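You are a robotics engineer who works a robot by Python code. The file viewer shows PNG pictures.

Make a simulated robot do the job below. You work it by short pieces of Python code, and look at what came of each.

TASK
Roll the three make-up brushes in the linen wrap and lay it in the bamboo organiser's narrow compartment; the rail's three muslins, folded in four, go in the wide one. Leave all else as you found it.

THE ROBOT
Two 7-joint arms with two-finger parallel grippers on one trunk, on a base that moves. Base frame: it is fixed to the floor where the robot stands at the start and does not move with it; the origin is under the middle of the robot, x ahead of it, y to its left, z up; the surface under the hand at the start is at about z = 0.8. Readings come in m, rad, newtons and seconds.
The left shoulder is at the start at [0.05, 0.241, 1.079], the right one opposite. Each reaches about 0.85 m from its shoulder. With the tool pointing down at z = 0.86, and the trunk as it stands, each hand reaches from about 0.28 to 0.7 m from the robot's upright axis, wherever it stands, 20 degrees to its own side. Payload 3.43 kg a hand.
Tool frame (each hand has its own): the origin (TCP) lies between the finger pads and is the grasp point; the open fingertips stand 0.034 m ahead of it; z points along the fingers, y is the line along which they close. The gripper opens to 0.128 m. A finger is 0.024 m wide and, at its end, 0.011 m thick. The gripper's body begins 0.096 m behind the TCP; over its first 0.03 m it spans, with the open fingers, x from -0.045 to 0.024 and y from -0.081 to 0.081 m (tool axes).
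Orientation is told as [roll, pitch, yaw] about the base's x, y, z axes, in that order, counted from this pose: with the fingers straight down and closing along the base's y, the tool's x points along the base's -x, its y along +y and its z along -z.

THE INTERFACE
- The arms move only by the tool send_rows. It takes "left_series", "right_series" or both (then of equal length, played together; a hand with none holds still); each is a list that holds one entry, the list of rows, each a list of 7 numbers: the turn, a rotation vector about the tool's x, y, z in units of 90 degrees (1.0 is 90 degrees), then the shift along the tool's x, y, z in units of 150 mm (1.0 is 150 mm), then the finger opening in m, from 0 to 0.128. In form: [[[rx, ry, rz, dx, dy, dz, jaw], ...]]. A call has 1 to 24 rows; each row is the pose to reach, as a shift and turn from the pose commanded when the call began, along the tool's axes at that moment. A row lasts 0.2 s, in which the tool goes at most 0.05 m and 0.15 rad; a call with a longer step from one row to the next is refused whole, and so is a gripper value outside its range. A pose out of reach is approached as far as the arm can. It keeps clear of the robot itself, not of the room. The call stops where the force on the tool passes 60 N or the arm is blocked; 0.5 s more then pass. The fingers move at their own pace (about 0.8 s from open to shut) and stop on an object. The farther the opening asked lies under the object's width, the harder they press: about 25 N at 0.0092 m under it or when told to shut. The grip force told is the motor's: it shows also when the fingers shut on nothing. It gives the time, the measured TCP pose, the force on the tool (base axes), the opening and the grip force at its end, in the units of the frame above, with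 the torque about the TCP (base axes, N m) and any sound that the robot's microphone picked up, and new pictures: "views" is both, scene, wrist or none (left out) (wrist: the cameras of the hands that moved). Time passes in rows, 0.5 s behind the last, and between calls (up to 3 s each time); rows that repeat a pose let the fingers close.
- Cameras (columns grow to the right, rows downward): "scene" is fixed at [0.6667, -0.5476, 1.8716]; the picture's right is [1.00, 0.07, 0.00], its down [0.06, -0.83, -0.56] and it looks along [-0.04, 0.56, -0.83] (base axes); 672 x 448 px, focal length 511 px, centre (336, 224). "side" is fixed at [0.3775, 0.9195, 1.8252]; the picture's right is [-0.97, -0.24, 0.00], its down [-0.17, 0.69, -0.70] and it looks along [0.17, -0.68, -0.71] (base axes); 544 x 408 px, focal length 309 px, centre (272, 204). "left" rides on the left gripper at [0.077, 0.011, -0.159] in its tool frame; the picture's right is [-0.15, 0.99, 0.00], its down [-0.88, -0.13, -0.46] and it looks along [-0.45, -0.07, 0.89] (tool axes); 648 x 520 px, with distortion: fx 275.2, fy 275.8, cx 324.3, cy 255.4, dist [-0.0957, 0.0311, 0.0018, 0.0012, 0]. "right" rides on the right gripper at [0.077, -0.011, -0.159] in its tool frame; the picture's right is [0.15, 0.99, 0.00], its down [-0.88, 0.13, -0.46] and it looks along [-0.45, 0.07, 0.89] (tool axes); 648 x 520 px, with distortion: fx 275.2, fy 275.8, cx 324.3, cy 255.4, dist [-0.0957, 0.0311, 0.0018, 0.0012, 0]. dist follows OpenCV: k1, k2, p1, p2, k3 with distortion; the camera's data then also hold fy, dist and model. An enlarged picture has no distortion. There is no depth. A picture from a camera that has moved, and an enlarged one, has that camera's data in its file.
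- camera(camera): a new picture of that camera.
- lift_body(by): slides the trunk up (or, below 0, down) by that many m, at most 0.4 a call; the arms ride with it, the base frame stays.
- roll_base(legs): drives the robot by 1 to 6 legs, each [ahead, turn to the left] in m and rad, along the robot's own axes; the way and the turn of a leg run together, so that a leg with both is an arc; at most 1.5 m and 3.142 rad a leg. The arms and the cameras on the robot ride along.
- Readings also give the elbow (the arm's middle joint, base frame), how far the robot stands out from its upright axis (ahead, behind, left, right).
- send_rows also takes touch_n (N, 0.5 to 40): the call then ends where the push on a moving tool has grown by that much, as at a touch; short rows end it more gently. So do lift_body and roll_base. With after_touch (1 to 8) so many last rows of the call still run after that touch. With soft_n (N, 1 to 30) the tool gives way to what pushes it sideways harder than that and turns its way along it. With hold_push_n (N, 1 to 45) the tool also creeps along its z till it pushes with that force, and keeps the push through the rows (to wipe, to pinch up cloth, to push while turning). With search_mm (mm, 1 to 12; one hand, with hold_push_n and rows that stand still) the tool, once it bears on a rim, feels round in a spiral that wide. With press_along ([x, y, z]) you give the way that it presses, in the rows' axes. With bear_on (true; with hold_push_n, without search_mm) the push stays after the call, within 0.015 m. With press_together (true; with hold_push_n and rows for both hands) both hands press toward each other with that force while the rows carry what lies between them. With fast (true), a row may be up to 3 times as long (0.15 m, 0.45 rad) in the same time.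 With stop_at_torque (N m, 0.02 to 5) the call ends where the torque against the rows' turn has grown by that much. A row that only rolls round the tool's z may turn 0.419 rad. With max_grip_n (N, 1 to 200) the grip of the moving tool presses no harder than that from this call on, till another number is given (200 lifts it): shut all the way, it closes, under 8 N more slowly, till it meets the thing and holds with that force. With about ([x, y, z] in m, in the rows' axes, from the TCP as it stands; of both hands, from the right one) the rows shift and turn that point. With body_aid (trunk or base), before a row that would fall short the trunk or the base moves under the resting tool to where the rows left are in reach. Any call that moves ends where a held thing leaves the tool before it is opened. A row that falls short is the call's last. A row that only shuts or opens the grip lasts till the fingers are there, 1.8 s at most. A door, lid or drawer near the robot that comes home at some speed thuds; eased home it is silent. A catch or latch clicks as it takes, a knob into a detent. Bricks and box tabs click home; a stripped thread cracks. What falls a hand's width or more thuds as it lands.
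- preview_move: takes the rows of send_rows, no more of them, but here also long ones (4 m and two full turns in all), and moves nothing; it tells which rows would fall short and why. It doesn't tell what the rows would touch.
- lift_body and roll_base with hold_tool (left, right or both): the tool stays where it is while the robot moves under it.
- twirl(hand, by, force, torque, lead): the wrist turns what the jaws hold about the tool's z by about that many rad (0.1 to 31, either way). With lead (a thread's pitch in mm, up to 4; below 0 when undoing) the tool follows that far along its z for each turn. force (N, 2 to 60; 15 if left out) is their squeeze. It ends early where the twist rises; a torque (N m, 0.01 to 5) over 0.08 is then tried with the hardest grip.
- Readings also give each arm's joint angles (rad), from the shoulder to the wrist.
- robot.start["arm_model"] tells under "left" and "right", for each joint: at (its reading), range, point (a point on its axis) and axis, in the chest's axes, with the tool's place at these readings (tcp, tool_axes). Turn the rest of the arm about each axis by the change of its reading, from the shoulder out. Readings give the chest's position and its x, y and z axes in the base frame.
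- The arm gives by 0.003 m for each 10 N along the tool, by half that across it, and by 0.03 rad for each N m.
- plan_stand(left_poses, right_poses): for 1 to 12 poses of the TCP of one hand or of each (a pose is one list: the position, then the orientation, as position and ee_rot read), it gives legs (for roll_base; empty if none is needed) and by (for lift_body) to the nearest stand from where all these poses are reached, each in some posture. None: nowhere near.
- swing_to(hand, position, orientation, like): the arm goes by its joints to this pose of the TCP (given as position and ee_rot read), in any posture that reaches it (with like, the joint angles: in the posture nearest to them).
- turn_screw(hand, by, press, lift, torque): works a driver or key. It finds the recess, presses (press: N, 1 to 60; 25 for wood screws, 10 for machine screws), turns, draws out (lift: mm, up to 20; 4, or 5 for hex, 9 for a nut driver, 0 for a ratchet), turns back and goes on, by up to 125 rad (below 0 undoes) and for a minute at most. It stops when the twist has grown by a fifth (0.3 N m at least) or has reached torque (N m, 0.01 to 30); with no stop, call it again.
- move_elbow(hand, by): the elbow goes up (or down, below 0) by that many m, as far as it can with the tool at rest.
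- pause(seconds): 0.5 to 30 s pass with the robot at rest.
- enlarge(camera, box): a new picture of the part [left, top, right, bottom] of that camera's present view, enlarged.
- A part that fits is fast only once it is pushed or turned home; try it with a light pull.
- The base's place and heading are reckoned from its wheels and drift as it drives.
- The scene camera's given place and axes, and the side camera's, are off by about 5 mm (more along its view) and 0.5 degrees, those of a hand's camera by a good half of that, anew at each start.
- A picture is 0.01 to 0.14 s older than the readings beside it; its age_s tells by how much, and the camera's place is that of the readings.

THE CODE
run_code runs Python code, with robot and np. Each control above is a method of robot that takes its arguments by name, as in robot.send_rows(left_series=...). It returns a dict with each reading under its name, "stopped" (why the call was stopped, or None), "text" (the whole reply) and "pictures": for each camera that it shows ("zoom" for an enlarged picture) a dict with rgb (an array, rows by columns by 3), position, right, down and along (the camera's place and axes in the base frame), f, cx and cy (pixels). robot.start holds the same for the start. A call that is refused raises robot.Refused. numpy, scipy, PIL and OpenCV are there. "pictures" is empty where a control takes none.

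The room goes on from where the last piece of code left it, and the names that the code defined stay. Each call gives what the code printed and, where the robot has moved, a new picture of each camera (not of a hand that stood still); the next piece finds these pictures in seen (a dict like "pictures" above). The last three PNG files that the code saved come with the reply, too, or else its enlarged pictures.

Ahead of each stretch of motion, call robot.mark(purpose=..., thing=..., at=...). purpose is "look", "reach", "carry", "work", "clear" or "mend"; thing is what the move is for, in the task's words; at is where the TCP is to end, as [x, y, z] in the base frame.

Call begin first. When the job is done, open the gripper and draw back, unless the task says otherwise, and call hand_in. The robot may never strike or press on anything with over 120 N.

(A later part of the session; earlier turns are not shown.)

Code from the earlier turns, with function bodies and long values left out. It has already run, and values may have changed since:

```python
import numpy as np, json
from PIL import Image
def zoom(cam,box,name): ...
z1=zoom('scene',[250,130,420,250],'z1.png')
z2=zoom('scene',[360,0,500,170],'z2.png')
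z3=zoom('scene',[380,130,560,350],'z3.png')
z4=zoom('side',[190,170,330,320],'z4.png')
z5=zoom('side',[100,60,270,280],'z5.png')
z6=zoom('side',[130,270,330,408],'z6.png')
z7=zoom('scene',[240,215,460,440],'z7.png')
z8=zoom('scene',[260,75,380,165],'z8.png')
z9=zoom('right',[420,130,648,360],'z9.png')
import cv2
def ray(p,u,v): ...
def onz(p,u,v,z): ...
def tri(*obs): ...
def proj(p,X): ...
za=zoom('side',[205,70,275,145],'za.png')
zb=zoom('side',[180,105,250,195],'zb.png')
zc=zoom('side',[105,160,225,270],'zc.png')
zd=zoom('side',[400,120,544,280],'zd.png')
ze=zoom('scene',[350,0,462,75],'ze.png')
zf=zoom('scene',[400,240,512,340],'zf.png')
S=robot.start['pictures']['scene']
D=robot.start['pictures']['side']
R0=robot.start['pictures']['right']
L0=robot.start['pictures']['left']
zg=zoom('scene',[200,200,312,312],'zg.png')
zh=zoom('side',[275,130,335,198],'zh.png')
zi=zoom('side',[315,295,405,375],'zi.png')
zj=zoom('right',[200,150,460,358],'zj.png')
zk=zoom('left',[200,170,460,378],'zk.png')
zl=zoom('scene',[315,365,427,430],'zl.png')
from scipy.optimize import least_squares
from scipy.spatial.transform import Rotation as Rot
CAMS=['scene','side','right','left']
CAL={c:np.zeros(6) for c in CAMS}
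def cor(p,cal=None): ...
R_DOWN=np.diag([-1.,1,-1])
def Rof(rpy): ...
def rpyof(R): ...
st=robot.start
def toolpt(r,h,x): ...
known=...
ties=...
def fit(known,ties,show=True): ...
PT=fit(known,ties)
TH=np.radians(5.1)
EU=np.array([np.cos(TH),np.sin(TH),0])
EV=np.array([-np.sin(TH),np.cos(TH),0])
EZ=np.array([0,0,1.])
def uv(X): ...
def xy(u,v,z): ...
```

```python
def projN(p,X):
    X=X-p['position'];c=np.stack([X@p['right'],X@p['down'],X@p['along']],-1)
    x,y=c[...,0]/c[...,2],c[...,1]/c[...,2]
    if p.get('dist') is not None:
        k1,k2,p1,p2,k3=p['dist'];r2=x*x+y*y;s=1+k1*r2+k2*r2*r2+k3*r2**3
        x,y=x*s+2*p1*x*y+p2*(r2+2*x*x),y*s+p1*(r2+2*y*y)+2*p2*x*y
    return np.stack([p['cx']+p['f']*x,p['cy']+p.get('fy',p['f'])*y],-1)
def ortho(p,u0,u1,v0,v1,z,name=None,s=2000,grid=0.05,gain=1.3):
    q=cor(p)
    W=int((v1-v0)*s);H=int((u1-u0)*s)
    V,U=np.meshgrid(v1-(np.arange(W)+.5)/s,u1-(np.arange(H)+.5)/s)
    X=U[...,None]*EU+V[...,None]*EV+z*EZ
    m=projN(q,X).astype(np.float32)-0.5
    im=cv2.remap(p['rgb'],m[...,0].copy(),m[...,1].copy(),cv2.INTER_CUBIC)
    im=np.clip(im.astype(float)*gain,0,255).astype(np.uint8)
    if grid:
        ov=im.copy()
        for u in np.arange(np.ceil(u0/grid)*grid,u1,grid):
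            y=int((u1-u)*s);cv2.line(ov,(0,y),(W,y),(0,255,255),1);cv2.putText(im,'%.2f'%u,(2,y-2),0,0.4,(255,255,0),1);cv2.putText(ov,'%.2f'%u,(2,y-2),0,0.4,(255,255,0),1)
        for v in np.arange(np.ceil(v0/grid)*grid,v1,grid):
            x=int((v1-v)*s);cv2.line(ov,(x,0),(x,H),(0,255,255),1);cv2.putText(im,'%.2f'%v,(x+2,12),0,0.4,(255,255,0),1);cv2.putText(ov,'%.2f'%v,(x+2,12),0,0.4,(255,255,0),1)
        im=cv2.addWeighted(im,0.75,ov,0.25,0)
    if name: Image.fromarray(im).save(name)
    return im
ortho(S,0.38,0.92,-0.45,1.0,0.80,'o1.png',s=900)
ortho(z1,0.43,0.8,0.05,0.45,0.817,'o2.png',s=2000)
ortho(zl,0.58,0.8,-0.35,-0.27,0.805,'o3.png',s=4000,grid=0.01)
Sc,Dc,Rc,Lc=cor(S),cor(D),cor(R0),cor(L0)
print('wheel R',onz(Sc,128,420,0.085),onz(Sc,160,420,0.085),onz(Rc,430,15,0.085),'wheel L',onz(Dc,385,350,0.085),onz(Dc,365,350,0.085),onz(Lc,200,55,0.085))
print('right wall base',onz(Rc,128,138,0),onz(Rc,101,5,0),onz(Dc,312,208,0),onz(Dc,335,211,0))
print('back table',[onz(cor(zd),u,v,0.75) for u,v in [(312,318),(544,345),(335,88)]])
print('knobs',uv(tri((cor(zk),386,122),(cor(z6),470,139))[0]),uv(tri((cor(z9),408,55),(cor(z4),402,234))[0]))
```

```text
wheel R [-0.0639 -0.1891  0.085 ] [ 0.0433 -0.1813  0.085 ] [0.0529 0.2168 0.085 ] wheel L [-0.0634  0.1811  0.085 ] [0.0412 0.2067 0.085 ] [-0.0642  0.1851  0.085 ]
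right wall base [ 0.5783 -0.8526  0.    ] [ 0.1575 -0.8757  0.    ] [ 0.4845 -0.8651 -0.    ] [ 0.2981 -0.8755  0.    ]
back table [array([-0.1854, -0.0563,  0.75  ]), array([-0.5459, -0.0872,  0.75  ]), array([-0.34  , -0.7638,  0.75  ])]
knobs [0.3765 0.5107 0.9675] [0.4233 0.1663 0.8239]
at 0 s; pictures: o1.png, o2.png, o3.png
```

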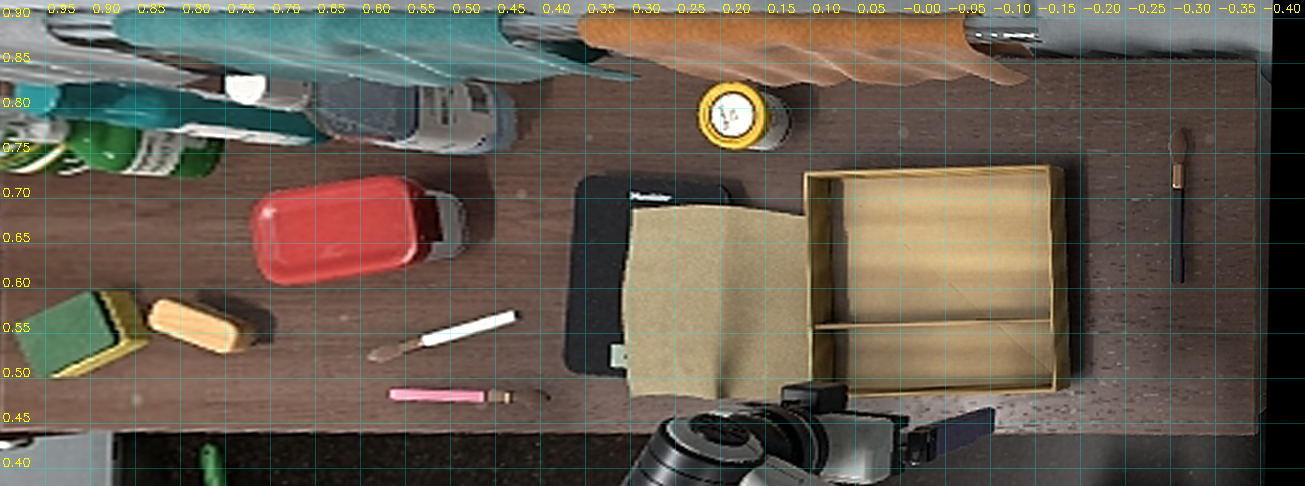

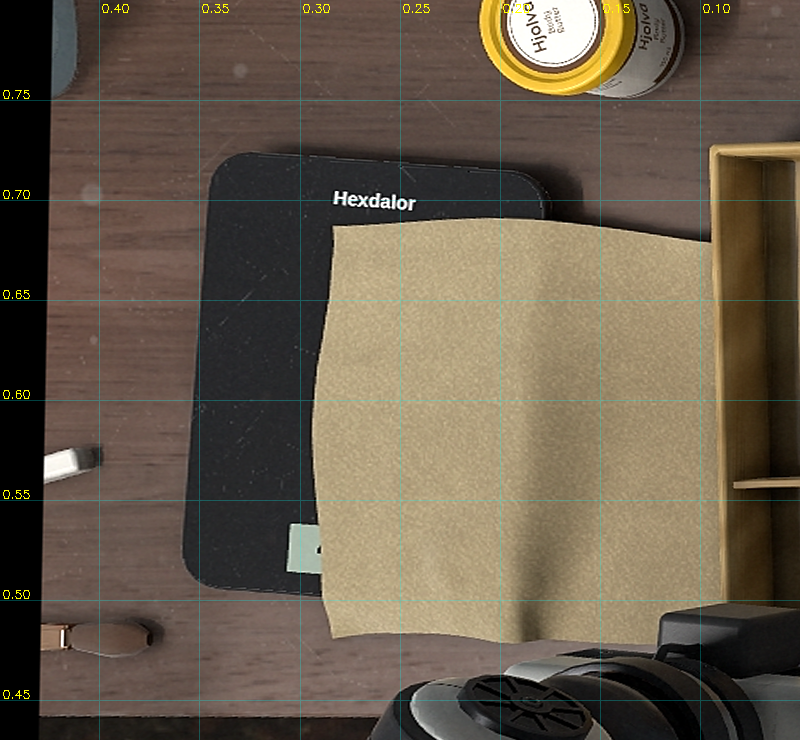

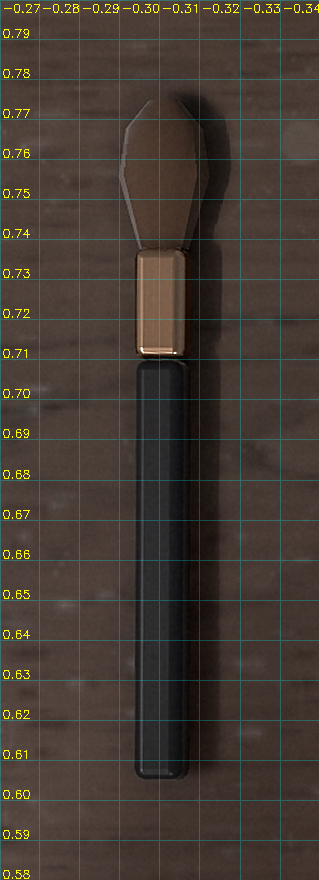

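```python
AM=robot.start['arm_model']
def fk(h,q,full=False):
    m=AM[h];R=np.eye(3);t=np.zeros(3);pts=[];axs=[]
    for i in range(7):
        a=np.array(m['axis'][i]);a=a/np.linalg.norm(a);p=np.array(m['point'][i])
        pts.append(R@p+t);axs.append(R@a)
        Ri=Rot.from_rotvec(a*(q[i]-m['at'][i])).as_matrix()
        t=t+R@(p-Ri@p);R=R@Ri
    P=R@np.array(m['tcp'])+t;Rt=R@np.array(m['tool_axes']).T
    return (P,Rt,np.array(pts),np.array(axs)) if full else (P,Rt)
def Rz(a): return Rot.from_euler('z',a).as_matrix()
def ik(h,P,R,base,q0,iters=80):
    # base=(x,y,heading,chest z)
    B=Rz(base[2]);Pc=B.T@(np.array(P)-[base[0],base[1],base[3]]);Rc=B.T@R
    rg=np.array(AM[h]['range']);q=np.array(q0,float);mid=rg.mean(1);half=(rg[:,1]-rg[:,0])/2
    for it in range(iters):
        p,r,pts,axs=fk(h,q,True)
        e=np.r_[Pc-p,0.3*Rot.from_matrix(Rc@r.T).as_rotvec()]
        J=np.vstack([np.cross(axs,p-pts).T,0.3*axs.T])
        Ji=J.T@np.linalg.inv(J@J.T+1e-4*np.eye(6))
        g=-((q-mid)/half)**5*0.3
        dq=Ji@e+((np.eye(7)-Ji@J)@g if it<iters-10 else 0)
        dq*=min(1,0.3/max(1e-9,np.abs(dq).max()))
        q=np.clip(q+dq,rg[:,0]+0.02,rg[:,1]-0.02)
    return q,np.linalg.norm(e),np.min(np.minimum(q-rg[:,0],rg[:,1]-q)),B@pts[3]+[base[0],base[1],base[3]]
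def ori(yaw=180,side=0,fwd=0):
    # yaw in counter axes; side>0: wrist leans to +v (left); fwd>0: fingers point away from robot (wrist toward robot)
    return Rot.from_rotvec(-EU*np.radians(side)).as_matrix()@Rot.from_rotvec(-EV*np.radians(fwd)).as_matrix()@Rz(TH+np.radians(yaw))@R_DOWN
print(ori(180,30,0)[:,2],ori(180,0,30)[:,2])
def tcp(tip,R): return np.array(tip)-0.034*R[:,2]
QN={'left':np.array([1.3,0.5,1.0,1.3,1.2,1.5,-0.5]),'right':np.array([1.3,0.5,-1.0,1.3,-1.2,1.5,0.5])}
def test(base,items):
    for n,h,tip,R in items:
        q,e,mg,el=ik(h,tcp(xy(*tip),R),R,base,QN[h])
        print('%-14s %-5s err %.3f margin %.2f'%(n,h,e,mg),q.round(2),uv(el).round(2))
items=[('black','right',(0.68,-0.31,0.8),ori()),('black put','right',(0.58,0.22,0.82),ori()),('pink','left',(0.48,0.48,0.8),ori(-90)),('white','left',(0.55,0.49,0.8),ori(-74)),
('put','left',(0.58,0.22,0.82),ori()),('edge','left',(0.58,0.27,0.82),ori(180,20)),('fold','left',(0.58,0.2,0.83),ori(180,-45)),('tail','right',(0.58,0.11,0.8),ori()),('tail end','right',(0.58,0.28,0.83),ori(180,20)),
('narrow','right',(0.525,-0.057,0.81),ori(90)),('narrowL','left',(0.525,-0.057,0.81),ori(270)),('stripL','left',(0.56,0.33,0.82),ori(90,0,30)),('stripR','right',(0.56,0.13,0.82),ori(90,0,30)),('wideR','right',(0.645,-0.17,0.93),ori()),('wideL','right',(0.645,0.05,0.82),ori(180,20))]
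b=xy(0.16,0.08,0);test((b[0],b[1],TH,1.079),items)
```

```text
[ 0.0444 -0.498  -0.866 ] [ 0.498   0.0444 -0.866 ]
black          right err 0.000 margin 0.48 [ 1.61  0.99 -1.65  1.4  -1.54  1.52  0.4 ] [ 0.4  -0.41  1.08]
black put      right err 0.000 margin 0.17 [ 1.71 -0.23 -1.71  1.17 -1.38  1.47  1.38] [ 0.5  -0.07  1.12]
pink           left  err 0.000 margin 0.08 [ 2.21 -0.32  2.23  2.2   1.24  0.91  0.02] [0.46 0.24 1.25]
white          left  err 0.000 margin 0.07 [ 2.07 -0.33  2.16  1.93  1.22  1.05  0.49] [0.48 0.24 1.21]
put            left  err 0.335 margin 0.02 [ 0.76 -0.38  0.15  2.    1.77  1.99 -0.77] [0.42 0.21 0.88]
edge           left  err 0.051 margin 0.02 [ 2.35 -0.38  2.55  1.97  1.23  1.13 -1.04] [0.43 0.22 1.27]
fold           left  err 0.183 margin 0.02 [ 0.51 -0.38 -0.35  1.47  1.68  1.99 -0.28] [0.37 0.2  0.84]
tail           right err 0.000 margin 0.53 [ 1.71  0.12 -1.76  1.58 -1.43  1.4   1.43] [ 0.52 -0.18  1.12]
tail end       right err 0.268 margin 0.02 [ 1.63 -0.38 -1.67  0.53 -1.55  1.87  1.24] [ 0.49 -0.03  1.09]
narrow         right err 0.000 margin 0.03 [ 1.81  0.69 -1.83  2.13 -1.47  1.39  2.97] [ 0.45 -0.34  1.13]
narrowL        left  err 0.299 margin 0.02 [ 0.52 -0.38 -0.51  1.57  2.52  1.99  1.9 ] [0.37 0.2  0.84]
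stripL         left  err 0.074 margin 0.02 [ 0.3  -0.38  0.22  2.49  2.68  1.99 -2.18] [0.31 0.21 0.81]
stripR         right err 0.064 margin 0.02 [ 0.98 -0.04 -1.24  2.01 -2.64  1.99  2.98] [ 0.47 -0.13  0.91]
wideR          right err 0.000 margin 0.36 [ 2.    0.8  -1.79  1.61 -1.27  1.65  0.79] [ 0.42 -0.37  1.17]
wideL          right err 0.000 margin 0.33 [ 1.78 -0.07 -1.9   1.17 -1.37  1.66  1.18] [ 0.51 -0.12  1.14]
at 0 s; pictures: none, as the robot has not moved
```

```python
QN={'left':np.array([1.6,0.5,-1.4,1.4,-1.4,1.5,0.5]),'right':np.array([1.6,0.5,-1.4,1.4,-1.4,1.5,0.5])}
print(fk('left',QN['left']),fk('right',QN['right']))
for cz in (1.079,1.2):
    print(cz);b=xy(0.16,0.08,0);test((b[0],b[1],TH,cz),items)
```

```text
(array([ 0.5342,  0.0813, -0.1576]), array([[ 0.915 , -0.403 ,  0.0183],
       [-0.3786, -0.8735, -0.3061],
       [ 0.1394,  0.2732, -0.9518]])) (array([ 0.5342, -0.0813, -0.1575]), array([[ 0.915 ,  0.4031,  0.0184],
       [ 0.3786, -0.8734,  0.3062],
       [ 0.1395, -0.2732, -0.9518]]))
1.079
black          right err 0.000 margin 0.48 [ 1.61  0.99 -1.65  1.4  -1.54  1.52  0.4 ] [ 0.4  -0.41  1.08]
black put      right err 0.000 margin 0.17 [ 1.71 -0.23 -1.71  1.17 -1.38  1.47  1.38] [ 0.5  -0.07  1.12]
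pink           left  err 0.000 margin 0.32 [ 1.08  1.61 -1.12  2.2  -1.58  1.53  2.17] [0.22 0.63 1.08]
white          left  err 0.000 margin 0.44 [ 1.41  1.4  -1.42  1.93 -1.6   1.57  2.38] [0.28 0.62 1.07]
put            left  err 0.000 margin 0.55 [ 1.75  0.66 -1.75  1.92 -1.46  1.46  1.24] [0.46 0.5  1.12]
edge           left  err 0.000 margin 0.55 [ 1.46  1.07 -1.46  1.96 -1.39  1.34  0.87] [0.38 0.58 1.06]
fold           left  err 0.000 margin 0.18 [ 1.88 -0.13 -2.13  1.43 -1.29  1.83  1.37] [0.5  0.26 1.16]
tail           right err 0.000 margin 0.53 [ 1.71  0.12 -1.76  1.58 -1.43  1.4   1.43] [ 0.52 -0.18  1.12]
tail end       right err 0.215 margin 0.02 [ 1.62 -0.38 -1.69  0.34 -1.56  1.87  1.14] [ 0.49 -0.03  1.09]
narrow         right err 0.000 margin 0.03 [ 1.81  0.69 -1.83  2.13 -1.47  1.39  2.97] [ 0.45 -0.34  1.13]
narrowL        left  err 0.000 margin 0.02 [ 2.08 -0.32 -2.08  1.4  -0.89  1.08  2.98] [0.47 0.21 1.21]
stripL         left  err 0.027 margin 0.02 [ 1.35  1.27 -1.46  2.49 -2.19  1.42 -0.26] [0.32 0.61 1.06]
stripR         right err 0.064 margin 0.02 [ 0.98 -0.04 -1.24  2.01 -2.64  1.99  2.98] [ 0.47 -0.13  0.91]
wideR          right err 0.000 margin 0.36 [ 2.    0.8  -1.79  1.61 -1.27  1.65  0.79] [ 0.42 -0.37  1.17]
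wideL          right err 0.000 margin 0.33 [ 1.78 -0.07 -1.9   1.17 -1.37  1.66  1.18] [ 0.51 -0.12  1.14]
1.2
black          right err 0.000 margin 0.68 [ 1.29  0.93 -1.55  1.3  -1.68  1.33  0.38] [ 0.4  -0.4   1.14]
black put      right err 0.000 margin 0.15 [ 1.39 -0.25 -1.72  1.09 -1.68  1.4   1.36] [ 0.5  -0.06  1.14]
pink           left  err 0.000 margin 0.42 [ 0.79  1.51 -1.22  2.1  -1.84  1.22  2.2 ] [0.24 0.63 1.18]
white          left  err 0.000 margin 0.63 [ 0.98  1.33 -1.31  1.84 -1.79  1.31  2.37] [0.29 0.62 1.15]
put            left  err 0.000 margin 0.64 [ 1.41  0.64 -1.72  1.85 -1.77  1.37  1.24] [0.47 0.49 1.15]
edge           left  err 0.000 margin 0.64 [ 1.11  1.02 -1.4   1.88 -1.62  1.17  0.79] [0.37 0.57 1.12]
fold           left  err 0.000 margin 0.19 [ 1.51 -0.14 -2.12  1.26 -1.59  1.81  1.41] [0.51 0.26 1.17]
tail           right err 0.000 margin 0.51 [ 1.39  0.11 -1.77  1.48 -1.73  1.34  1.41] [ 0.51 -0.17  1.14]
tail end       right err 0.247 margin 0.02 [ 1.3  -0.38 -1.7   0.26 -1.84  1.73  1.13] [ 0.48 -0.03  1.13]
narrow         right err 0.000 margin 0.12 [ 1.05  0.69 -1.39  2.04 -2.    1.61  2.88] [ 0.43 -0.34  1.08]
narrowL        left  err 0.012 margin 0.02 [ 1.06 -0.21 -1.4   1.32 -2.13  1.69  2.98] [0.47 0.24 1.06]
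stripL         left  err 0.000 margin 0.12 [ 0.8   1.19 -1.38  2.39 -2.67  1.27 -0.23] [0.31 0.6  1.11]
stripR         right err 0.025 margin 0.02 [ 0.76  0.06 -1.39  1.89 -2.84  1.86  2.98] [ 0.43 -0.16  0.98]
wideR          right err 0.000 margin 0.51 [ 1.67  0.84 -1.71  1.69 -1.51  1.5   0.84] [ 0.43 -0.38  1.22]
wideL          right err 0.000 margin 0.31 [ 1.47 -0.09 -1.87  1.07 -1.66  1.59  1.19] [ 0.51 -0.11  1.16]
at 0 s; pictures: none, as the robot has not moved
```

```python
def ikbest(h,P,R,base,seeds=None):
    seeds=seeds or [QN[h],[1.3,0.5,-0.7,1.3,-1.5,1.2,0],[1.9,0.3,-1.4,0.8,-1.4,1.2,-0.5]]
    best=None
    for s in seeds:
        r=ik(h,P,R,base,s,50)
        sc=r[1]*100-r[2]
        if best is None or sc<best[0]: best=(sc,r)
    return best[1]
for bu,bv in ((0.15,0.10),(0.18,0.08)):
  b=xy(bu,bv,0)
  for n,vc,hd in (('orange',-0.197,-25),('teal',0.085,0),('grey',0.36,22)):
    for fw in (20,35):
        out=[]
        for h,sg,yw in (('left',1,90),('right',-1,270)):
            R=ori(yw,15*sg,fw)
            for z in (1.275,1.42):
                q,e,mg,el=ikbest(h,tcp(xy(0.766-(0.05 if z>1.3 else 0),vc+sg*0.095,z),R),R,(b[0],b[1],TH+np.radians(hd),1.229))
                out.append('%s z%.2f e%.3f m%.2f q4 %.2f'%(h[0],z,e,mg,q[3]))
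        print(bu,bv,n,fw,out)
```

```text
0.15 0.1 orange 20 ['l z1.27 e0.000 m0.42 q4 0.76', 'l z1.42 e0.023 m0.17 q4 0.40', 'r z1.27 e0.064 m0.32 q4 0.35', 'r z1.42 e0.095 m0.16 q4 0.35']
0.15 0.1 orange 35 ['l z1.27 e0.000 m0.52 q4 1.16', 'l z1.42 e0.000 m0.31 q4 0.64', 'r z1.27 e0.004 m0.02 q4 0.05', 'r z1.42 e0.034 m0.38 q4 0.41']
0.15 0.1 teal 20 ['l z1.27 e0.000 m0.45 q4 0.92', 'l z1.42 e0.004 m0.09 q4 0.20', 'r z1.27 e0.000 m0.44 q4 0.96', 'r z1.42 e0.000 m0.07 q4 0.14']
0.15 0.1 teal 35 ['l z1.27 e0.000 m0.62 q4 1.37', 'l z1.42 e0.000 m0.40 q4 1.02', 'r z1.27 e0.000 m0.61 q4 1.40', 'r z1.42 e0.000 m0.39 q4 1.05']
0.15 0.1 grey 20 ['l z1.27 e0.044 m0.34 q4 0.37', 'l z1.42 e0.077 m0.09 q4 0.12', 'r z1.27 e0.000 m0.43 q4 0.85', 'r z1.42 e0.016 m0.13 q4 0.35']
0.15 0.1 grey 35 ['l z1.27 e0.000 m0.59 q4 0.63', 'l z1.42 e0.019 m0.32 q4 0.35', 'r z1.27 e0.000 m0.53 q4 1.24', 'r z1.42 e0.000 m0.32 q4 0.77']
0.18 0.08 orange 20 ['l z1.27 e0.000 m0.43 q4 1.03', 'l z1.42 e0.002 m0.09 q4 0.13', 'r z1.27 e0.037 m0.32 q4 0.35', 'r z1.42 e0.071 m0.11 q4 0.35']
0.18 0.08 orange 35 ['l z1.27 e0.000 m0.50 q4 1.35', 'l z1.42 e0.000 m0.30 q4 0.89', 'r z1.27 e0.000 m0.60 q4 0.73', 'r z1.42 e0.015 m0.02 q4 0.05']
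0.18 0.08 teal 20 ['l z1.27 e0.000 m0.45 q4 1.14', 'l z1.42 e0.000 m0.16 q4 0.63', 'r z1.27 e0.000 m0.45 q4 1.12', 'r z1.42 e0.000 m0.16 q4 0.61']
0.18 0.08 teal 35 ['l z1.27 e0.000 m0.60 q4 1.53', 'l z1.42 e0.000 m0.37 q4 1.18', 'r z1.27 e0.000 m0.60 q4 1.52', 'r z1.42 e0.000 m0.38 q4 1.17']
0.18 0.08 grey 20 ['l z1.27 e0.028 m0.29 q4 0.35', 'l z1.42 e0.063 m0.10 q4 0.36', 'r z1.27 e0.000 m0.43 q4 0.93', 'r z1.42 e0.014 m0.02 q4 0.05']
0.18 0.08 grey 35 ['l z1.27 e0.000 m0.61 q4 0.84', 'l z1.42 e0.005 m0.02 q4 0.05', 'r z1.27 e0.000 m0.52 q4 1.27', 'r z1.42 e0.000 m0.31 q4 0.79']
at 0 s; pictures: none, as the robot has not moved
```

```python
from scipy.spatial.transform import Slerp
from scipy.interpolate import PchipInterpolator
LAST=dict(robot.start);CMD={};JAW={'left':0.128,'right':0.128};LOG=[]
def meas(h): return np.array(LAST[h+'_position'],float),Rof(LAST[h+'_ee_rot'])
def sync(h=None):
    for k in ([h] if h else ['left','right']): CMD[k]=meas(k)
sync()
def base(): 
    c=LAST['chest position'];return (c[0],c[1],LAST['robot x, y, heading'][2],c[2])
def tag(pics):
    for k,p in pics.items():
        if k in CAMS: p['cam']=k
    return pics
def tipof(h): P,R=meas(h);return uv(P+0.034*R[:,2])
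def rep(r,hands=('left','right')):
    global LAST
    LAST={**LAST,**r};tag(r.get('pictures',{}))
    print('t',r['time'],'stopped',r['stopped'])
    for h in hands:
        print(' ',h,'tip',tipof(h),'rot',np.degrees(LAST[h+'_ee_rot']).round(1),'F',LAST[h+'_contact_force'],'w',LAST[h+'_gripper_width'],'g',LAST[h+'_gripper_force'],'q',np.round(LAST[h+'_joint angles'],2))
    ex=[l for l in r['text'].split('\n') if l.split(':')[0] not in robot.start and not l.startswith('at ')]
    if ex: print('  ',ex)
    return r
def curve(h,wps,start=None,jaw0=None):
    # wps: (tip uvz, R or None, jaw or None); returns dense samples with a time cost
    P,R=start or CMD[h];tips=[P+0.034*R[:,2]];Rs=[R];js=[JAW[h] if jaw0 is None else jaw0]
    for t,r,j in wps:
        tips.append(xy(*t));Rs.append(Rs[-1] if r is None else r);js.append(js[-1] if j is None else j)
    tips=np.array(tips);RR=Rot.from_matrix(np.array(Rs))
    d=np.maximum(np.linalg.norm(np.diff(tips,axis=0),axis=1),(RR[1:]*RR[:-1].inv()).magnitude()*0.15)+1e-4
    s=np.r_[0,np.cumsum(d)]
    tu=np.array([uv(t) for t in tips]);f=PchipInterpolator(s,tu);sl=Slerp(s,RR)
    def at(x):
        x=np.clip(x,0,s[-1]);r=sl(x).as_matrix();return xy(*f(x))-0.034*r[:,2],r,float(np.interp(x,s,js))
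    return at,s
def sample(h,wps,step=0.04,rstep=0.13,n=None,start=None,jaw0=None):
    at,s=curve(h,wps,start,jaw0);xs=np.linspace(0,s[-1],160);ps=[at(x) for x in xs]
    c=[0]
    for a,b in zip(ps[:-1],ps[1:]):
        c.append(c[-1]+max(np.linalg.norm(a[0]-b[0])/step,Rot.from_matrix(a[1].T@b[1]).magnitude()/rstep,1e-6))
    c=np.array(c);N=n or int(np.ceil(c[-1]+1.0))
    w=np.ones(N)
    if N>=3: w[0]=0.65;w[-1]=0.4
    t=np.cumsum(w)/w.sum()*c[-1]
    return [at(x) for x in np.interp(t,c,xs)]
def torows(h,poses,ref=None):
    P0,R0_=ref or CMD[h]
    return [[float(x) for x in np.r_[Rot.from_matrix(R0_.T@R).as_rotvec()/(np.pi/2),R0_.T@(P-P0)/0.15,np.clip(j,0,0.128)]] for P,R,j in poses]
def play(plan,views=None,quiet=False,**kw):
    N=max(len(p) for p in plan.values())
    plan={h:list(p)+[p[-1]]*(N-len(p)) for h,p in plan.items()}
    k=int(np.ceil(N/24));cuts=np.linspace(0,N,k+1).round().astype(int)
    for a,b in zip(cuts[:-1],cuts[1:]):
        args={h+'_series':[torows(h,p[a:b])] for h,p in plan.items()}
        if views and b==N: args['views']=views
        r=robot.send_rows(**args,**kw);LOG.append(r)
        rep(r,list(plan) if (b==N or r['stopped']) and not quiet else [])
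        for h,p in plan.items():
            CMD[h]=p[b-1][:2];JAW[h]=p[b-1][2]
            P,R=meas(h)
            if r['stopped'] or 'hold_push_n' in kw or np.linalg.norm(P-CMD[h][0])>0.006 or Rot.from_matrix(R.T@CMD[h][1]).magnitude()>0.04:
                print('  resync',h,(P-CMD[h][0]).round(4));sync(h)
        if r['stopped']: break
    return r
def plan2(left=None,right=None,**kw):
    W={h:w for h,w in (('left',left),('right',right)) if w}
    n=max(len(sample(h,w,**kw)) for h,w in W.items())
    return {h:sample(h,w,n=n,**kw) for h,w in W.items()}
def hold(h,j,n=1,pose=None): P,R=pose or CMD[h];return [(P,R,j)]*n
def preview(plan):
    N=max(len(p) for p in plan.values());idx=np.unique(np.linspace(0,N-1,min(N,24)).round().astype(int))
    r=robot.preview_move(**{h+'_series':[torows(h,[p[min(i,len(p)-1)] for i in idx])] for h,p in plan.items()});print(r['text'])
def Z(cam,box,name=None):
    p=robot.enlarge(camera=cam,box=[int(x) for x in box])['pictures']['zoom'];p['cam']=cam
    if name: Image.fromarray(p['rgb']).save(name)
    return p
def Zat(cam,X,half,name=None):
    p=robot.camera(camera=cam)['pictures'][cam];p['cam']=cam
    c=proj(cor(p),xy(*X));H,W=p['rgb'].shape[:2];hw=half;hh=half*H/W
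    x0=np.clip(c[0]-hw,0,W-2*hw);y0=np.clip(c[1]-hh,0,H-2*hh)
    return Z(cam,[x0,y0,x0+2*hw,y0+2*hh],name)
def UV(p,u,v,z): return uv(onz(cor(p),u,v,z))
def T(*obs): X,e=tri(*[(cor(p),u,v) for p,u,v in obs]);return uv(X),e
b=xy(0.13,0.085,0);B1=(b[0],b[1],TH,1.219)
Rw=ori(90+15.8);qw=ik('left',tcp(xy(0.53,0.49,0.96),Rw),Rw,B1,QN['left']);print(qw)
q0=np.array(AM['left']['at'])
for t in np.linspace(0,1,9):
    p,r,pts,_=fk('left',q0+(qw[0]-q0)*t,True)
    print(t,(p+[0.13,0.085,1.219]).round(2),r[:,2].round(2),'elbow',(pts[3]+[0.13,0.085,1.219]).round(2))
test(B1,[('black','right',(0.68,-0.31,0.8),ori(0)),('black put','right',(0.58,0.208,0.82),ori(0)),('white','left',(0.548,0.497,0.8),Rw),('put','left',(0.58,0.23,0.82),ori(180)),('put0','left',(0.58,0.23,0.82),ori(0)),('pink','left',(0.48,0.48,0.8),ori(90))])
```

```text
(array([ 1.5292,  1.368 , -1.488 ,  1.9041, -1.565 ,  1.6132, -0.7592]), np.float64(4.75086761391857e-16), np.float64(0.3939428275755614), array([0.2054, 0.6467, 1.2172]))
0.0 [0.4  0.64 1.14] [ 0.  0. -1.] elbow [0.46 0.35 1.34]
0.125 [0.23 0.65 1.23] [-0.39  0.05 -0.92] elbow [0.46 0.4  1.33]
0.25 [0.12 0.57 1.34] [-0.67 -0.13 -0.73] elbow [0.45 0.44 1.32]
0.375 [0.11 0.43 1.43] [-0.72 -0.44 -0.53] elbow [0.44 0.48 1.3 ]
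0.5 [0.2  0.3  1.46] [-0.52 -0.73 -0.44] elbow [0.41 0.52 1.28]
0.625 [0.35 0.23 1.42] [-0.19 -0.84 -0.51] elbow [0.39 0.55 1.26]
0.75 [0.49 0.25 1.3 ] [ 0.08 -0.7  -0.71] elbow [0.35 0.58 1.25]
0.875 [0.56 0.35 1.14] [ 0.15 -0.38 -0.91] elbow [0.31 0.61 1.23]
1.0 [0.53 0.49 0.99] [ 0.  0. -1.] elbow [0.26 0.63 1.22]
black          right err 0.000 margin 0.13 [ 1.3   0.82 -1.6   1.08 -1.63  1.28 -2.87] [ 0.4  -0.37  1.16]
black put      right err 0.000 margin 0.17 [ 1.35 -0.24 -1.72  0.99 -1.7   1.37 -1.89] [ 0.47 -0.06  1.15]
white          left  err 0.000 margin 0.74 [ 1.06  1.24 -1.41  1.7  -1.78  1.27 -0.81] [0.29 0.61 1.16]
put            left  err 0.000 margin 0.66 [ 1.36  0.61 -1.71  1.71 -1.78  1.34  1.14] [0.44 0.49 1.16]
put0           left  err 0.000 margin 0.68 [ 1.39  0.6  -1.74  1.71 -1.76  1.33 -2.  ] [0.44 0.49 1.17]
pink           left  err 0.000 margin 0.53 [ 0.87  1.39 -1.31  1.98 -1.86  1.23 -0.95] [0.24 0.63 1.18]
at 0 s; pictures: none, as the robot has not moved
```

```python
robot.mark(purpose='reach',thing='make-up brushes',at=[0.62,0.08,1.14])
r=rep(robot.roll_base(legs=[[0.05,0.9],[0.075,0.0],[0.04,-0.9+TH-0.003]]))
print(r['robot x, y, heading'],r['stands out'])
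if not r['stopped']:
    r=rep(robot.lift_body(by=0.14))
sync();print(base(),LAST['trunk travel left (down, up)'],LAST['chest axes'])
```

```text
t 5.8 stopped None
  left tip [0.3955 0.6413 0.9665] rot [ 0.  -0.1  5.7] F [-0.1, -0.8, -0.1] w 0.128 g 0.1 q [1.98 0.   1.38 1.79 1.14 1.65 1.29]
  right tip [0.6229 0.0259 0.9652] rot [0.  0.1 5.6] F [1.4, 0.2, -1.1] w 0.128 g 0.0 q [ 1.77  0.29 -1.36  1.35 -1.43  1.87 -2.04]
[0.1243, 0.0974, 0.098] [0.54, 0.28, 0.63, 0.38]
t 8.0 stopped None
  left tip [0.3955 0.6414 1.1053] rot [ 0.  -0.1  5.6] F [-0.8, 0.0, -0.2] w 0.128 g 0.0 q [1.97 0.   1.38 1.8  1.14 1.65 1.29]
  right tip [0.6232 0.026  1.1047] rot [0.  0.1 5.5] F [1.4, 0.0, -1.5] w 0.128 g 0.0 q [ 1.77  0.29 -1.36  1.35 -1.44  1.87 -2.04]
(0.123, 0.0976, 0.097, 1.2194) [-0.39, 0.011] [[0.9953, 0.0967, -0.0002], [-0.0967, 0.9953, 0.0], [0.0002, 0.0001, 1.0]]
at 8 s; pictures: scene, right, left, side
```

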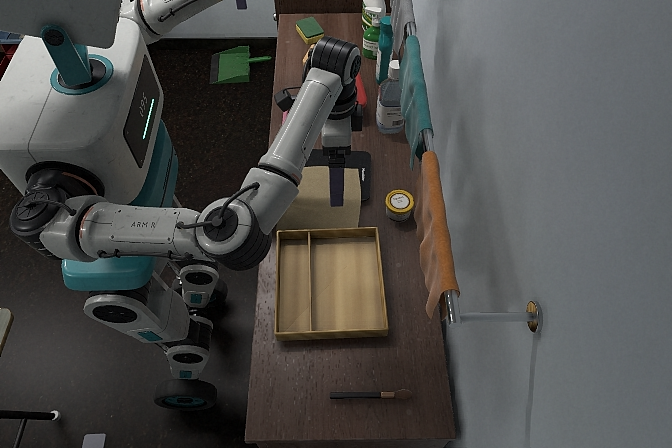

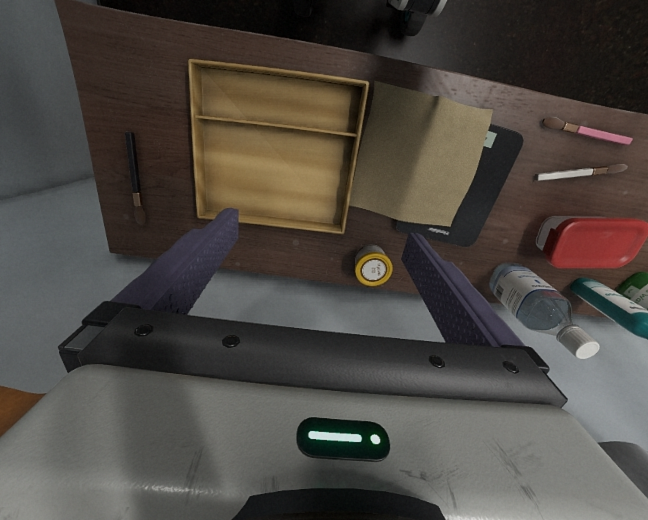

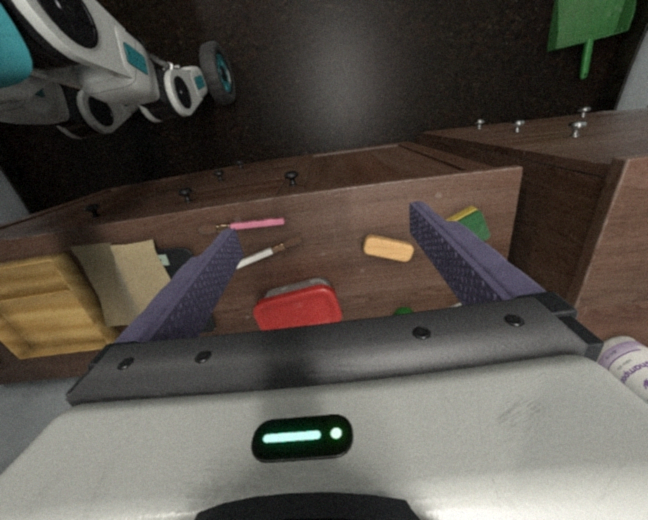

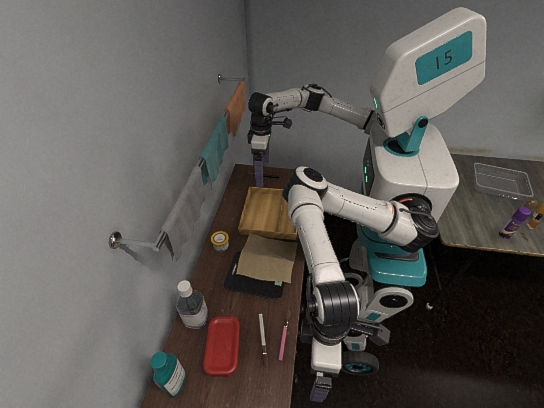

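```python
ra=Z('right',[100,40,380,265],'a.png');rb=Z('right',[340,60,540,260],'b.png');rc=Z('right',[510,90,648,200],'c.png')
for n,X in PT.items():
    print(n,[proj(cor(p),X).round(0) for p in (ra,rb,rc)])
```

```text
wrapNL [array([904., 169.]), array([458., 136.]), array([-60., 107.])]
wrapFL [array([798., 436.]), array([338., 437.]), array([-268.,  633.])]
wrapNR [array([635., 110.]), array([153.,  68.]), array([-590.,   -9.])]
orgFL [array([563., 453.]), array([ 73., 457.]), array([-731.,  667.])]
orgNL [array([619., 112.]), array([136.,  71.]), array([-620.,   -5.])]
orgNR [array([215.,  53.]), array([-322.,    4.]), array([-1417.,  -122.])]
orgFR [array([249., 416.]), array([-284.,  415.]), array([-1351.,   594.])]
divL [array([594., 238.]), array([107., 213.]), array([-671.,  242.])]
divR [array([237., 190.]), array([-297.,  159.]), array([-1374.,   149.])]
pinkE [array([1230.,  236.]), array([827., 212.]), array([583., 240.])]
pinkF [array([1109.,  209.]), array([690., 180.]), array([345., 185.])]
pinkT [array([1024.,  191.]), array([593., 161.]), array([177., 151.])]
whiteE [array([1003.,  323.]), array([570., 309.]), array([137., 410.])]
whiteT [array([1221.,  296.]), array([816., 279.]), array([565., 358.])]
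blackE [array([ 81., 219.]), array([-473.,  192.]), array([-1681.,   206.])]
blackT [array([116., 429.]), array([-434.,  429.]), array([-1613.,   619.])]
lcd [array([911., 224.]), array([466., 198.]), array([-45., 216.])]
butter [array([630., 531.]), array([148., 545.]), array([-598.,  821.])]
railR [array([-2230.,  1455.]), array([-3088.,  1591.]), array([-6236.,  2643.])]
oRt [array([-2001.,  1545.]), array([-2829.,  1692.]), array([-5785.,  2819.])]
oLt [array([-217., 1549.]), array([-811., 1697.]), array([-2269.,  2827.])]
tRt [array([  77., 1547.]), array([-478., 1695.]), array([-1690.,  2824.])]
tLt [array([1252., 1552.]), array([ 852., 1701.]), array([ 627., 2834.])]
gRt [array([1424., 1554.]), array([1046., 1703.]), array([ 965., 2837.])]
tabNR [array([-94., -96.]), array([-672., -164.]), array([-2027.,  -415.])]
tabFR [array([ 44., 492.]), array([-515.,  501.]), array([-1754.,   745.])]
at 8 s; pictures: a.png, b.png, c.png
```

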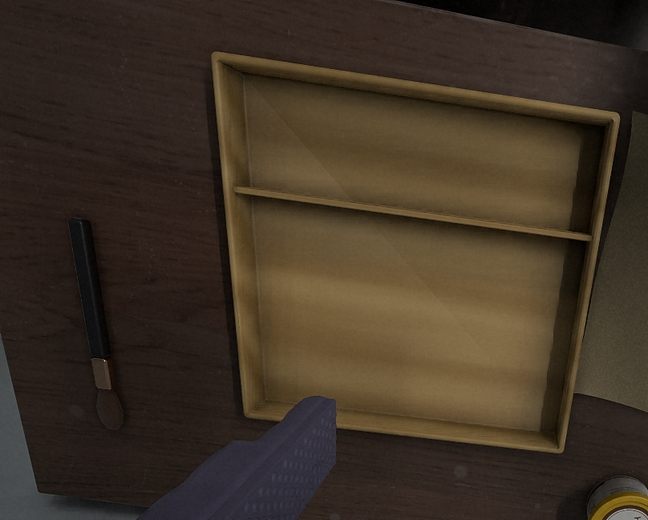

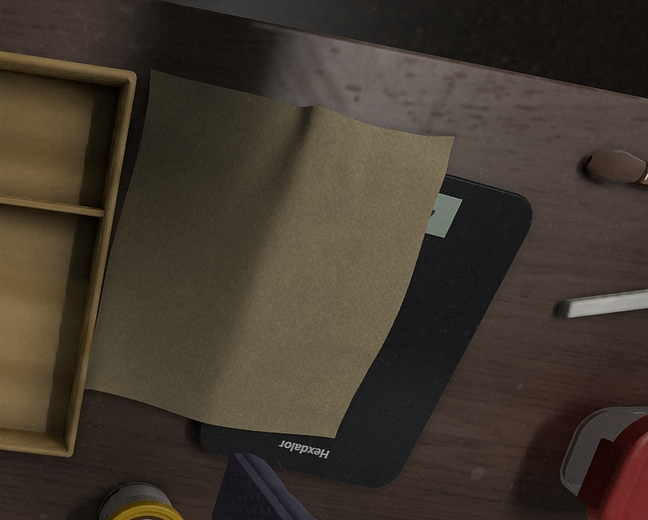

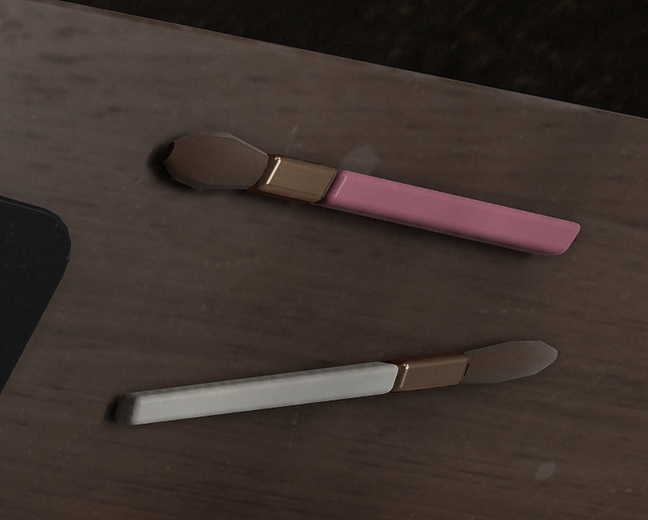

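```python
add={'orgNR':(ra,213,53),'orgNL':(ra,619,114),'orgFL':(ra,564,453),'orgFR':(ra,246,417),'divL':(ra,591,238),'divR':(ra,235,190),'blackE':(ra,79,217),'blackT':(ra,113,430),
'wrapNL':(rb,454,136),'wrapFL':(rb,334,438),'wrapNR':(rb,151,70),'lcd':(rb,462,199),'pinkE':(rc,576,235),'pinkF':(rc,337,184),'pinkT':(rc,167,152),'whiteE':(rc,128,409),'whiteT':(rc,558,354),'tabFR':(ra,38,492)}
for n,o in add.items(): ties[n].append(o)
ties['spot1']=[(ra,461,471),(z7,433,100),(z4,198,133)]
ties['spot2']=[(rc,546,470),(z8,309,70)]
ties['spot3']=[(rb,477,474),(z8,546,302),(z6,252,143)]
ties['spot4']=[(ra,78,411),(zl,563,313),(zb,429,300)]
PT=fit(known,ties)
for n,X in PT.items(): print(n,uv(X))
print('wrap far right',UV(rb,86,389,0.80))
Rb=ori(0)
pl=plan2(right=[((0.655,-0.22,0.98),Rb,0.06),((0.672,-0.31,0.87),Rb,0.04)])
preview(pl)
pl=plan2(left=[((0.53,0.49,0.92),Rw,0.04)])
preview(pl)
```

```text
rms 0.45896054114565543 {'scene': array([-0.0046, -0.004 ,  0.0004,  0.0008, -0.0032,  0.0008]), 'side': array([-0.0025, -0.0028,  0.0032,  0.0019, -0.    , -0.0024]), 'right': array([ 0.0044,  0.0083,  0.0052, -0.0004, -0.0024, -0.001 ]), 'left': array([ 0.0004,  0.0009, -0.0002,  0.0012, -0.    ,  0.0046])}
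wrapNL [0.4807 0.2865 0.8132]
wrapFL [0.6869 0.2815 0.819 ]
wrapNR [0.4739 0.0874 0.8006]
orgFL [0.7248 0.0801 0.8392]
orgNL [0.4823 0.0726 0.8387]
orgNR [ 0.4901 -0.1873  0.8398]
orgFR [ 0.7315 -0.1806  0.8393]
divL [0.5584 0.0706 0.8369]
divR [ 0.5663 -0.181   0.8344]
pinkE [0.4835 0.5552 0.8096]
pinkF [0.4809 0.4521 0.8092]
pinkT [0.4798 0.3857 0.804 ]
whiteE [0.5708 0.4182 0.8067]
whiteT [0.5242 0.5819 0.8065]
blackE [ 0.6047 -0.3092  0.8072]
blackT [ 0.7747 -0.3107  0.8061]
lcd [0.5145 0.3055 0.8176]
butter [0.7839 0.1496 0.8518]
railR [ 0.7649 -0.3583  1.2832]
oRt [ 0.7642 -0.3133  1.2895]
oLt [ 0.7652 -0.0806  1.2895]
tRt [ 0.7661 -0.0328  1.2893]
tLt [0.7672 0.2009 1.2895]
gRt [0.7671 0.2414 1.2896]
tabNR [ 0.4372 -0.3917  0.7968]
tabFR [ 0.8542 -0.3951  0.7972]
spot1 [ 0.773  -0.0038  0.7976]
spot2 [0.5676 0.6105 0.8053]
spot3 [0.7055 0.421  0.7978]
spot4 [ 0.7651 -0.344   0.7971]
wrap far right [0.6831 0.0865 0.8   ]
every row is in reach
left hand would fall short: row 12, 13, 14, 15, 16 (row 12: the arm would meet the robot's body; short by 0.017 m and 0.122 rad; another posture of the arm reaches the last pose; with body_aid the robot looks for a place from which the rows are in reach)
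at 8 s; pictures: scene, side
```

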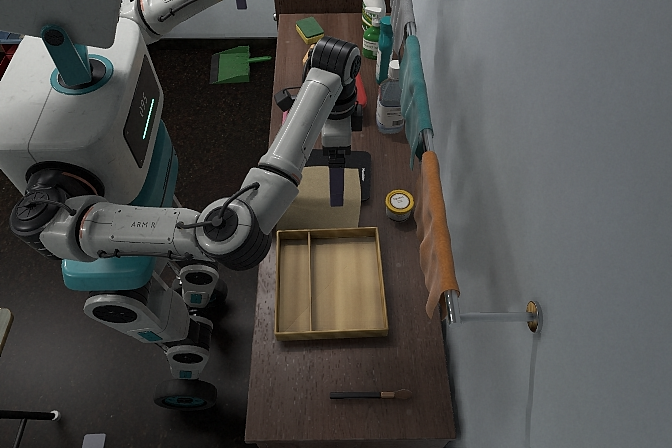

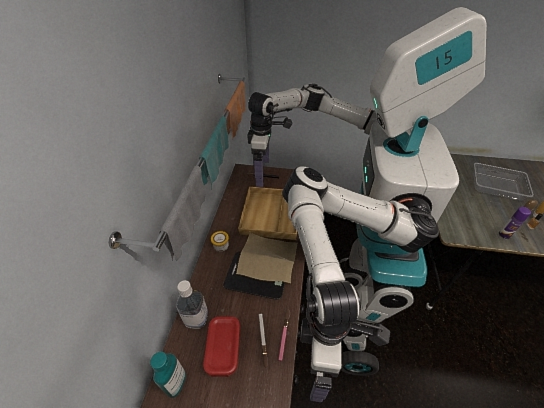

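```python
P=tcp(xy(0.525,0.50,0.94),Rw)
qw=ik('left',P,Rw,base(),QN['left'])[0];print(qw)
robot.mark(purpose='reach',thing='white make-up brush',at=P.tolist())
try:
    r=rep(robot.swing_to(hand='left',position=P.tolist(),orientation=rpyof(Rw).tolist(),like=qw.tolist()));sync()
except robot.Refused as e: print('refused',e)
```

```text
[ 1.431   1.3841 -1.4442  1.9052 -1.5988  1.569  -0.7835]
t 17.3 stopped None
  left tip [0.5251 0.4998 0.9396] rot [  0.1  -0.2 110.8] F [0.7, 0.0, 1.2] w 0.128 g 0.1 q [ 1.38  1.38 -1.38  1.9  -1.61  1.58 -0.78]
  right tip [0.6229 0.0259 1.1052] rot [0.  0.1 5.5] F [2.9, -0.5, -1.4] w 0.128 g 0.1 q [ 1.77  0.29 -1.36  1.35 -1.43  1.87 -2.04]
at 17 s; pictures: scene, left, side
```

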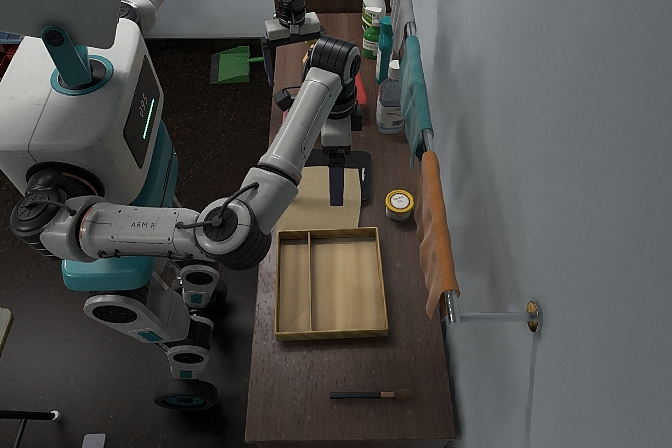

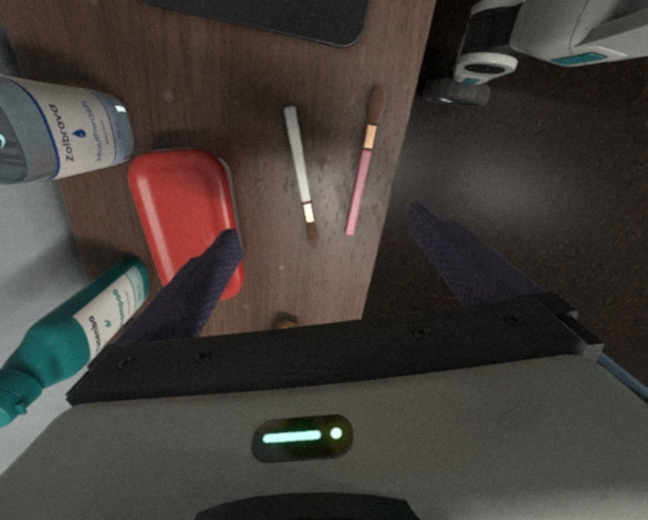

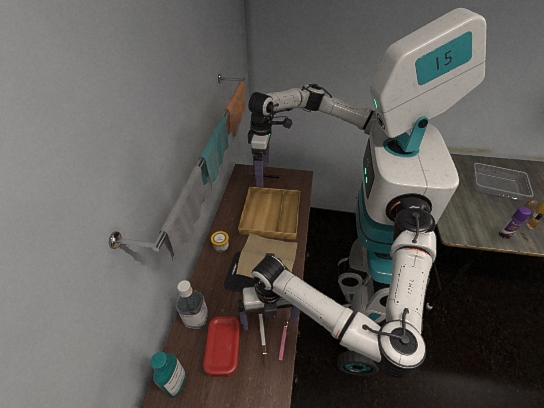

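```python
la=Z('left',[230,70,450,250],'a.png')
for n in ['pinkE','pinkF','pinkT','whiteE','whiteT','spot3','spot2']: print(n,proj(cor(la),PT[n]).round(0))
```

```text
pinkE [350. 482.]
pinkF [400. 247.]
pinkT [437.  54.]
whiteE [182. 118.]
whiteT [256. 520.]
spot3 [-173.   76.]
spot2 [162. 561.]
at 17 s; pictures: a.png
```

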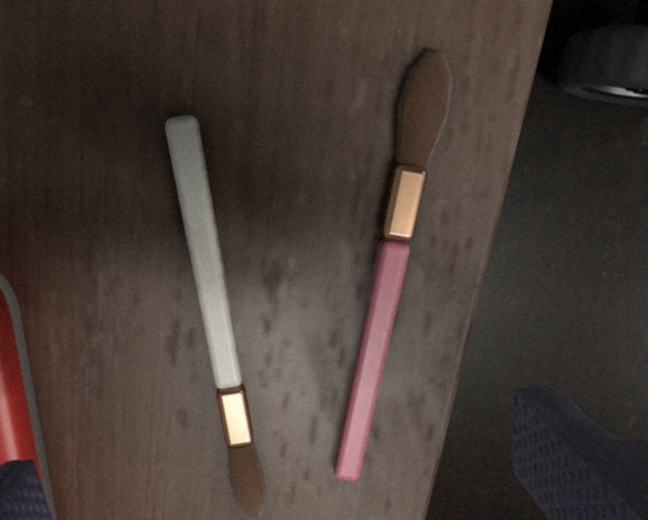

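```python
Rb=ori(-0.5)
robot.mark(purpose='reach',thing='white and black make-up brushes',at=tcp(xy(0.549,0.495,0.801),Rw).tolist())
pl=plan2(left=[((0.545,0.496,0.87),Rw,0.036),((0.549,0.495,0.801),Rw,0.036)],
         right=[((0.63,-0.17,0.96),Rb,0.036),((0.672,-0.305,0.86),Rb,0.036),((0.677,-0.31,0.801),Rb,0.036)])
# finish with a slow last centimetre
r=play(pl)
if not r['stopped']:
    r=play({'left':hold('left',0.0),'right':hold('right',0.0)})
```

```text
t 20.4 stopped None
  left tip [0.5496 0.4947 0.8013] rot [  0.2   0.2 110.8] F [0.4, -0.9, 0.2] w 0.0362 g 0.1 q [ 1.13  1.22 -1.49  1.7  -1.76  1.26 -0.81]
  right tip [ 0.6771 -0.3102  0.8008] rot [0.  0.  4.5] F [-0.1, 0.2, -0.9] w 0.0356 g 0.1 q [ 1.33  0.85 -1.66  1.12 -1.6   1.26 -2.84]
   ["left joints allow a turn about the tool's z of: [2.094, -3.84]", "right joints allow a turn about the tool's z of: [5.76, 0.0]"]
t 21.4 stopped None
  left tip [0.5495 0.4948 0.8014] rot [ -0.3   0.4 110.8] F [0.5, -0.4, 0.5] w 0.0128 g 25.2 q [ 1.13  1.23 -1.49  1.71 -1.77  1.25 -0.8 ]
  right tip [ 0.677  -0.3103  0.8008] rot [ 0.  -0.1  4.5] F [-0.1, 0.1, -1.0] w 0.0109 g 25.1 q [ 1.33  0.85 -1.66  1.12 -1.6   1.26 -2.84]
   ['left_mean force: [0.53, -0.55, 0.42]', 'right_mean force: [-0.07, 0.15, -0.95]', "left joints allow a turn about the tool's z of: [2.094, -3.84]", "right joints allow a turn about the tool's z of: [5.76, 0.0]"]
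at 21 s; pictures: scene, right, left, side
```

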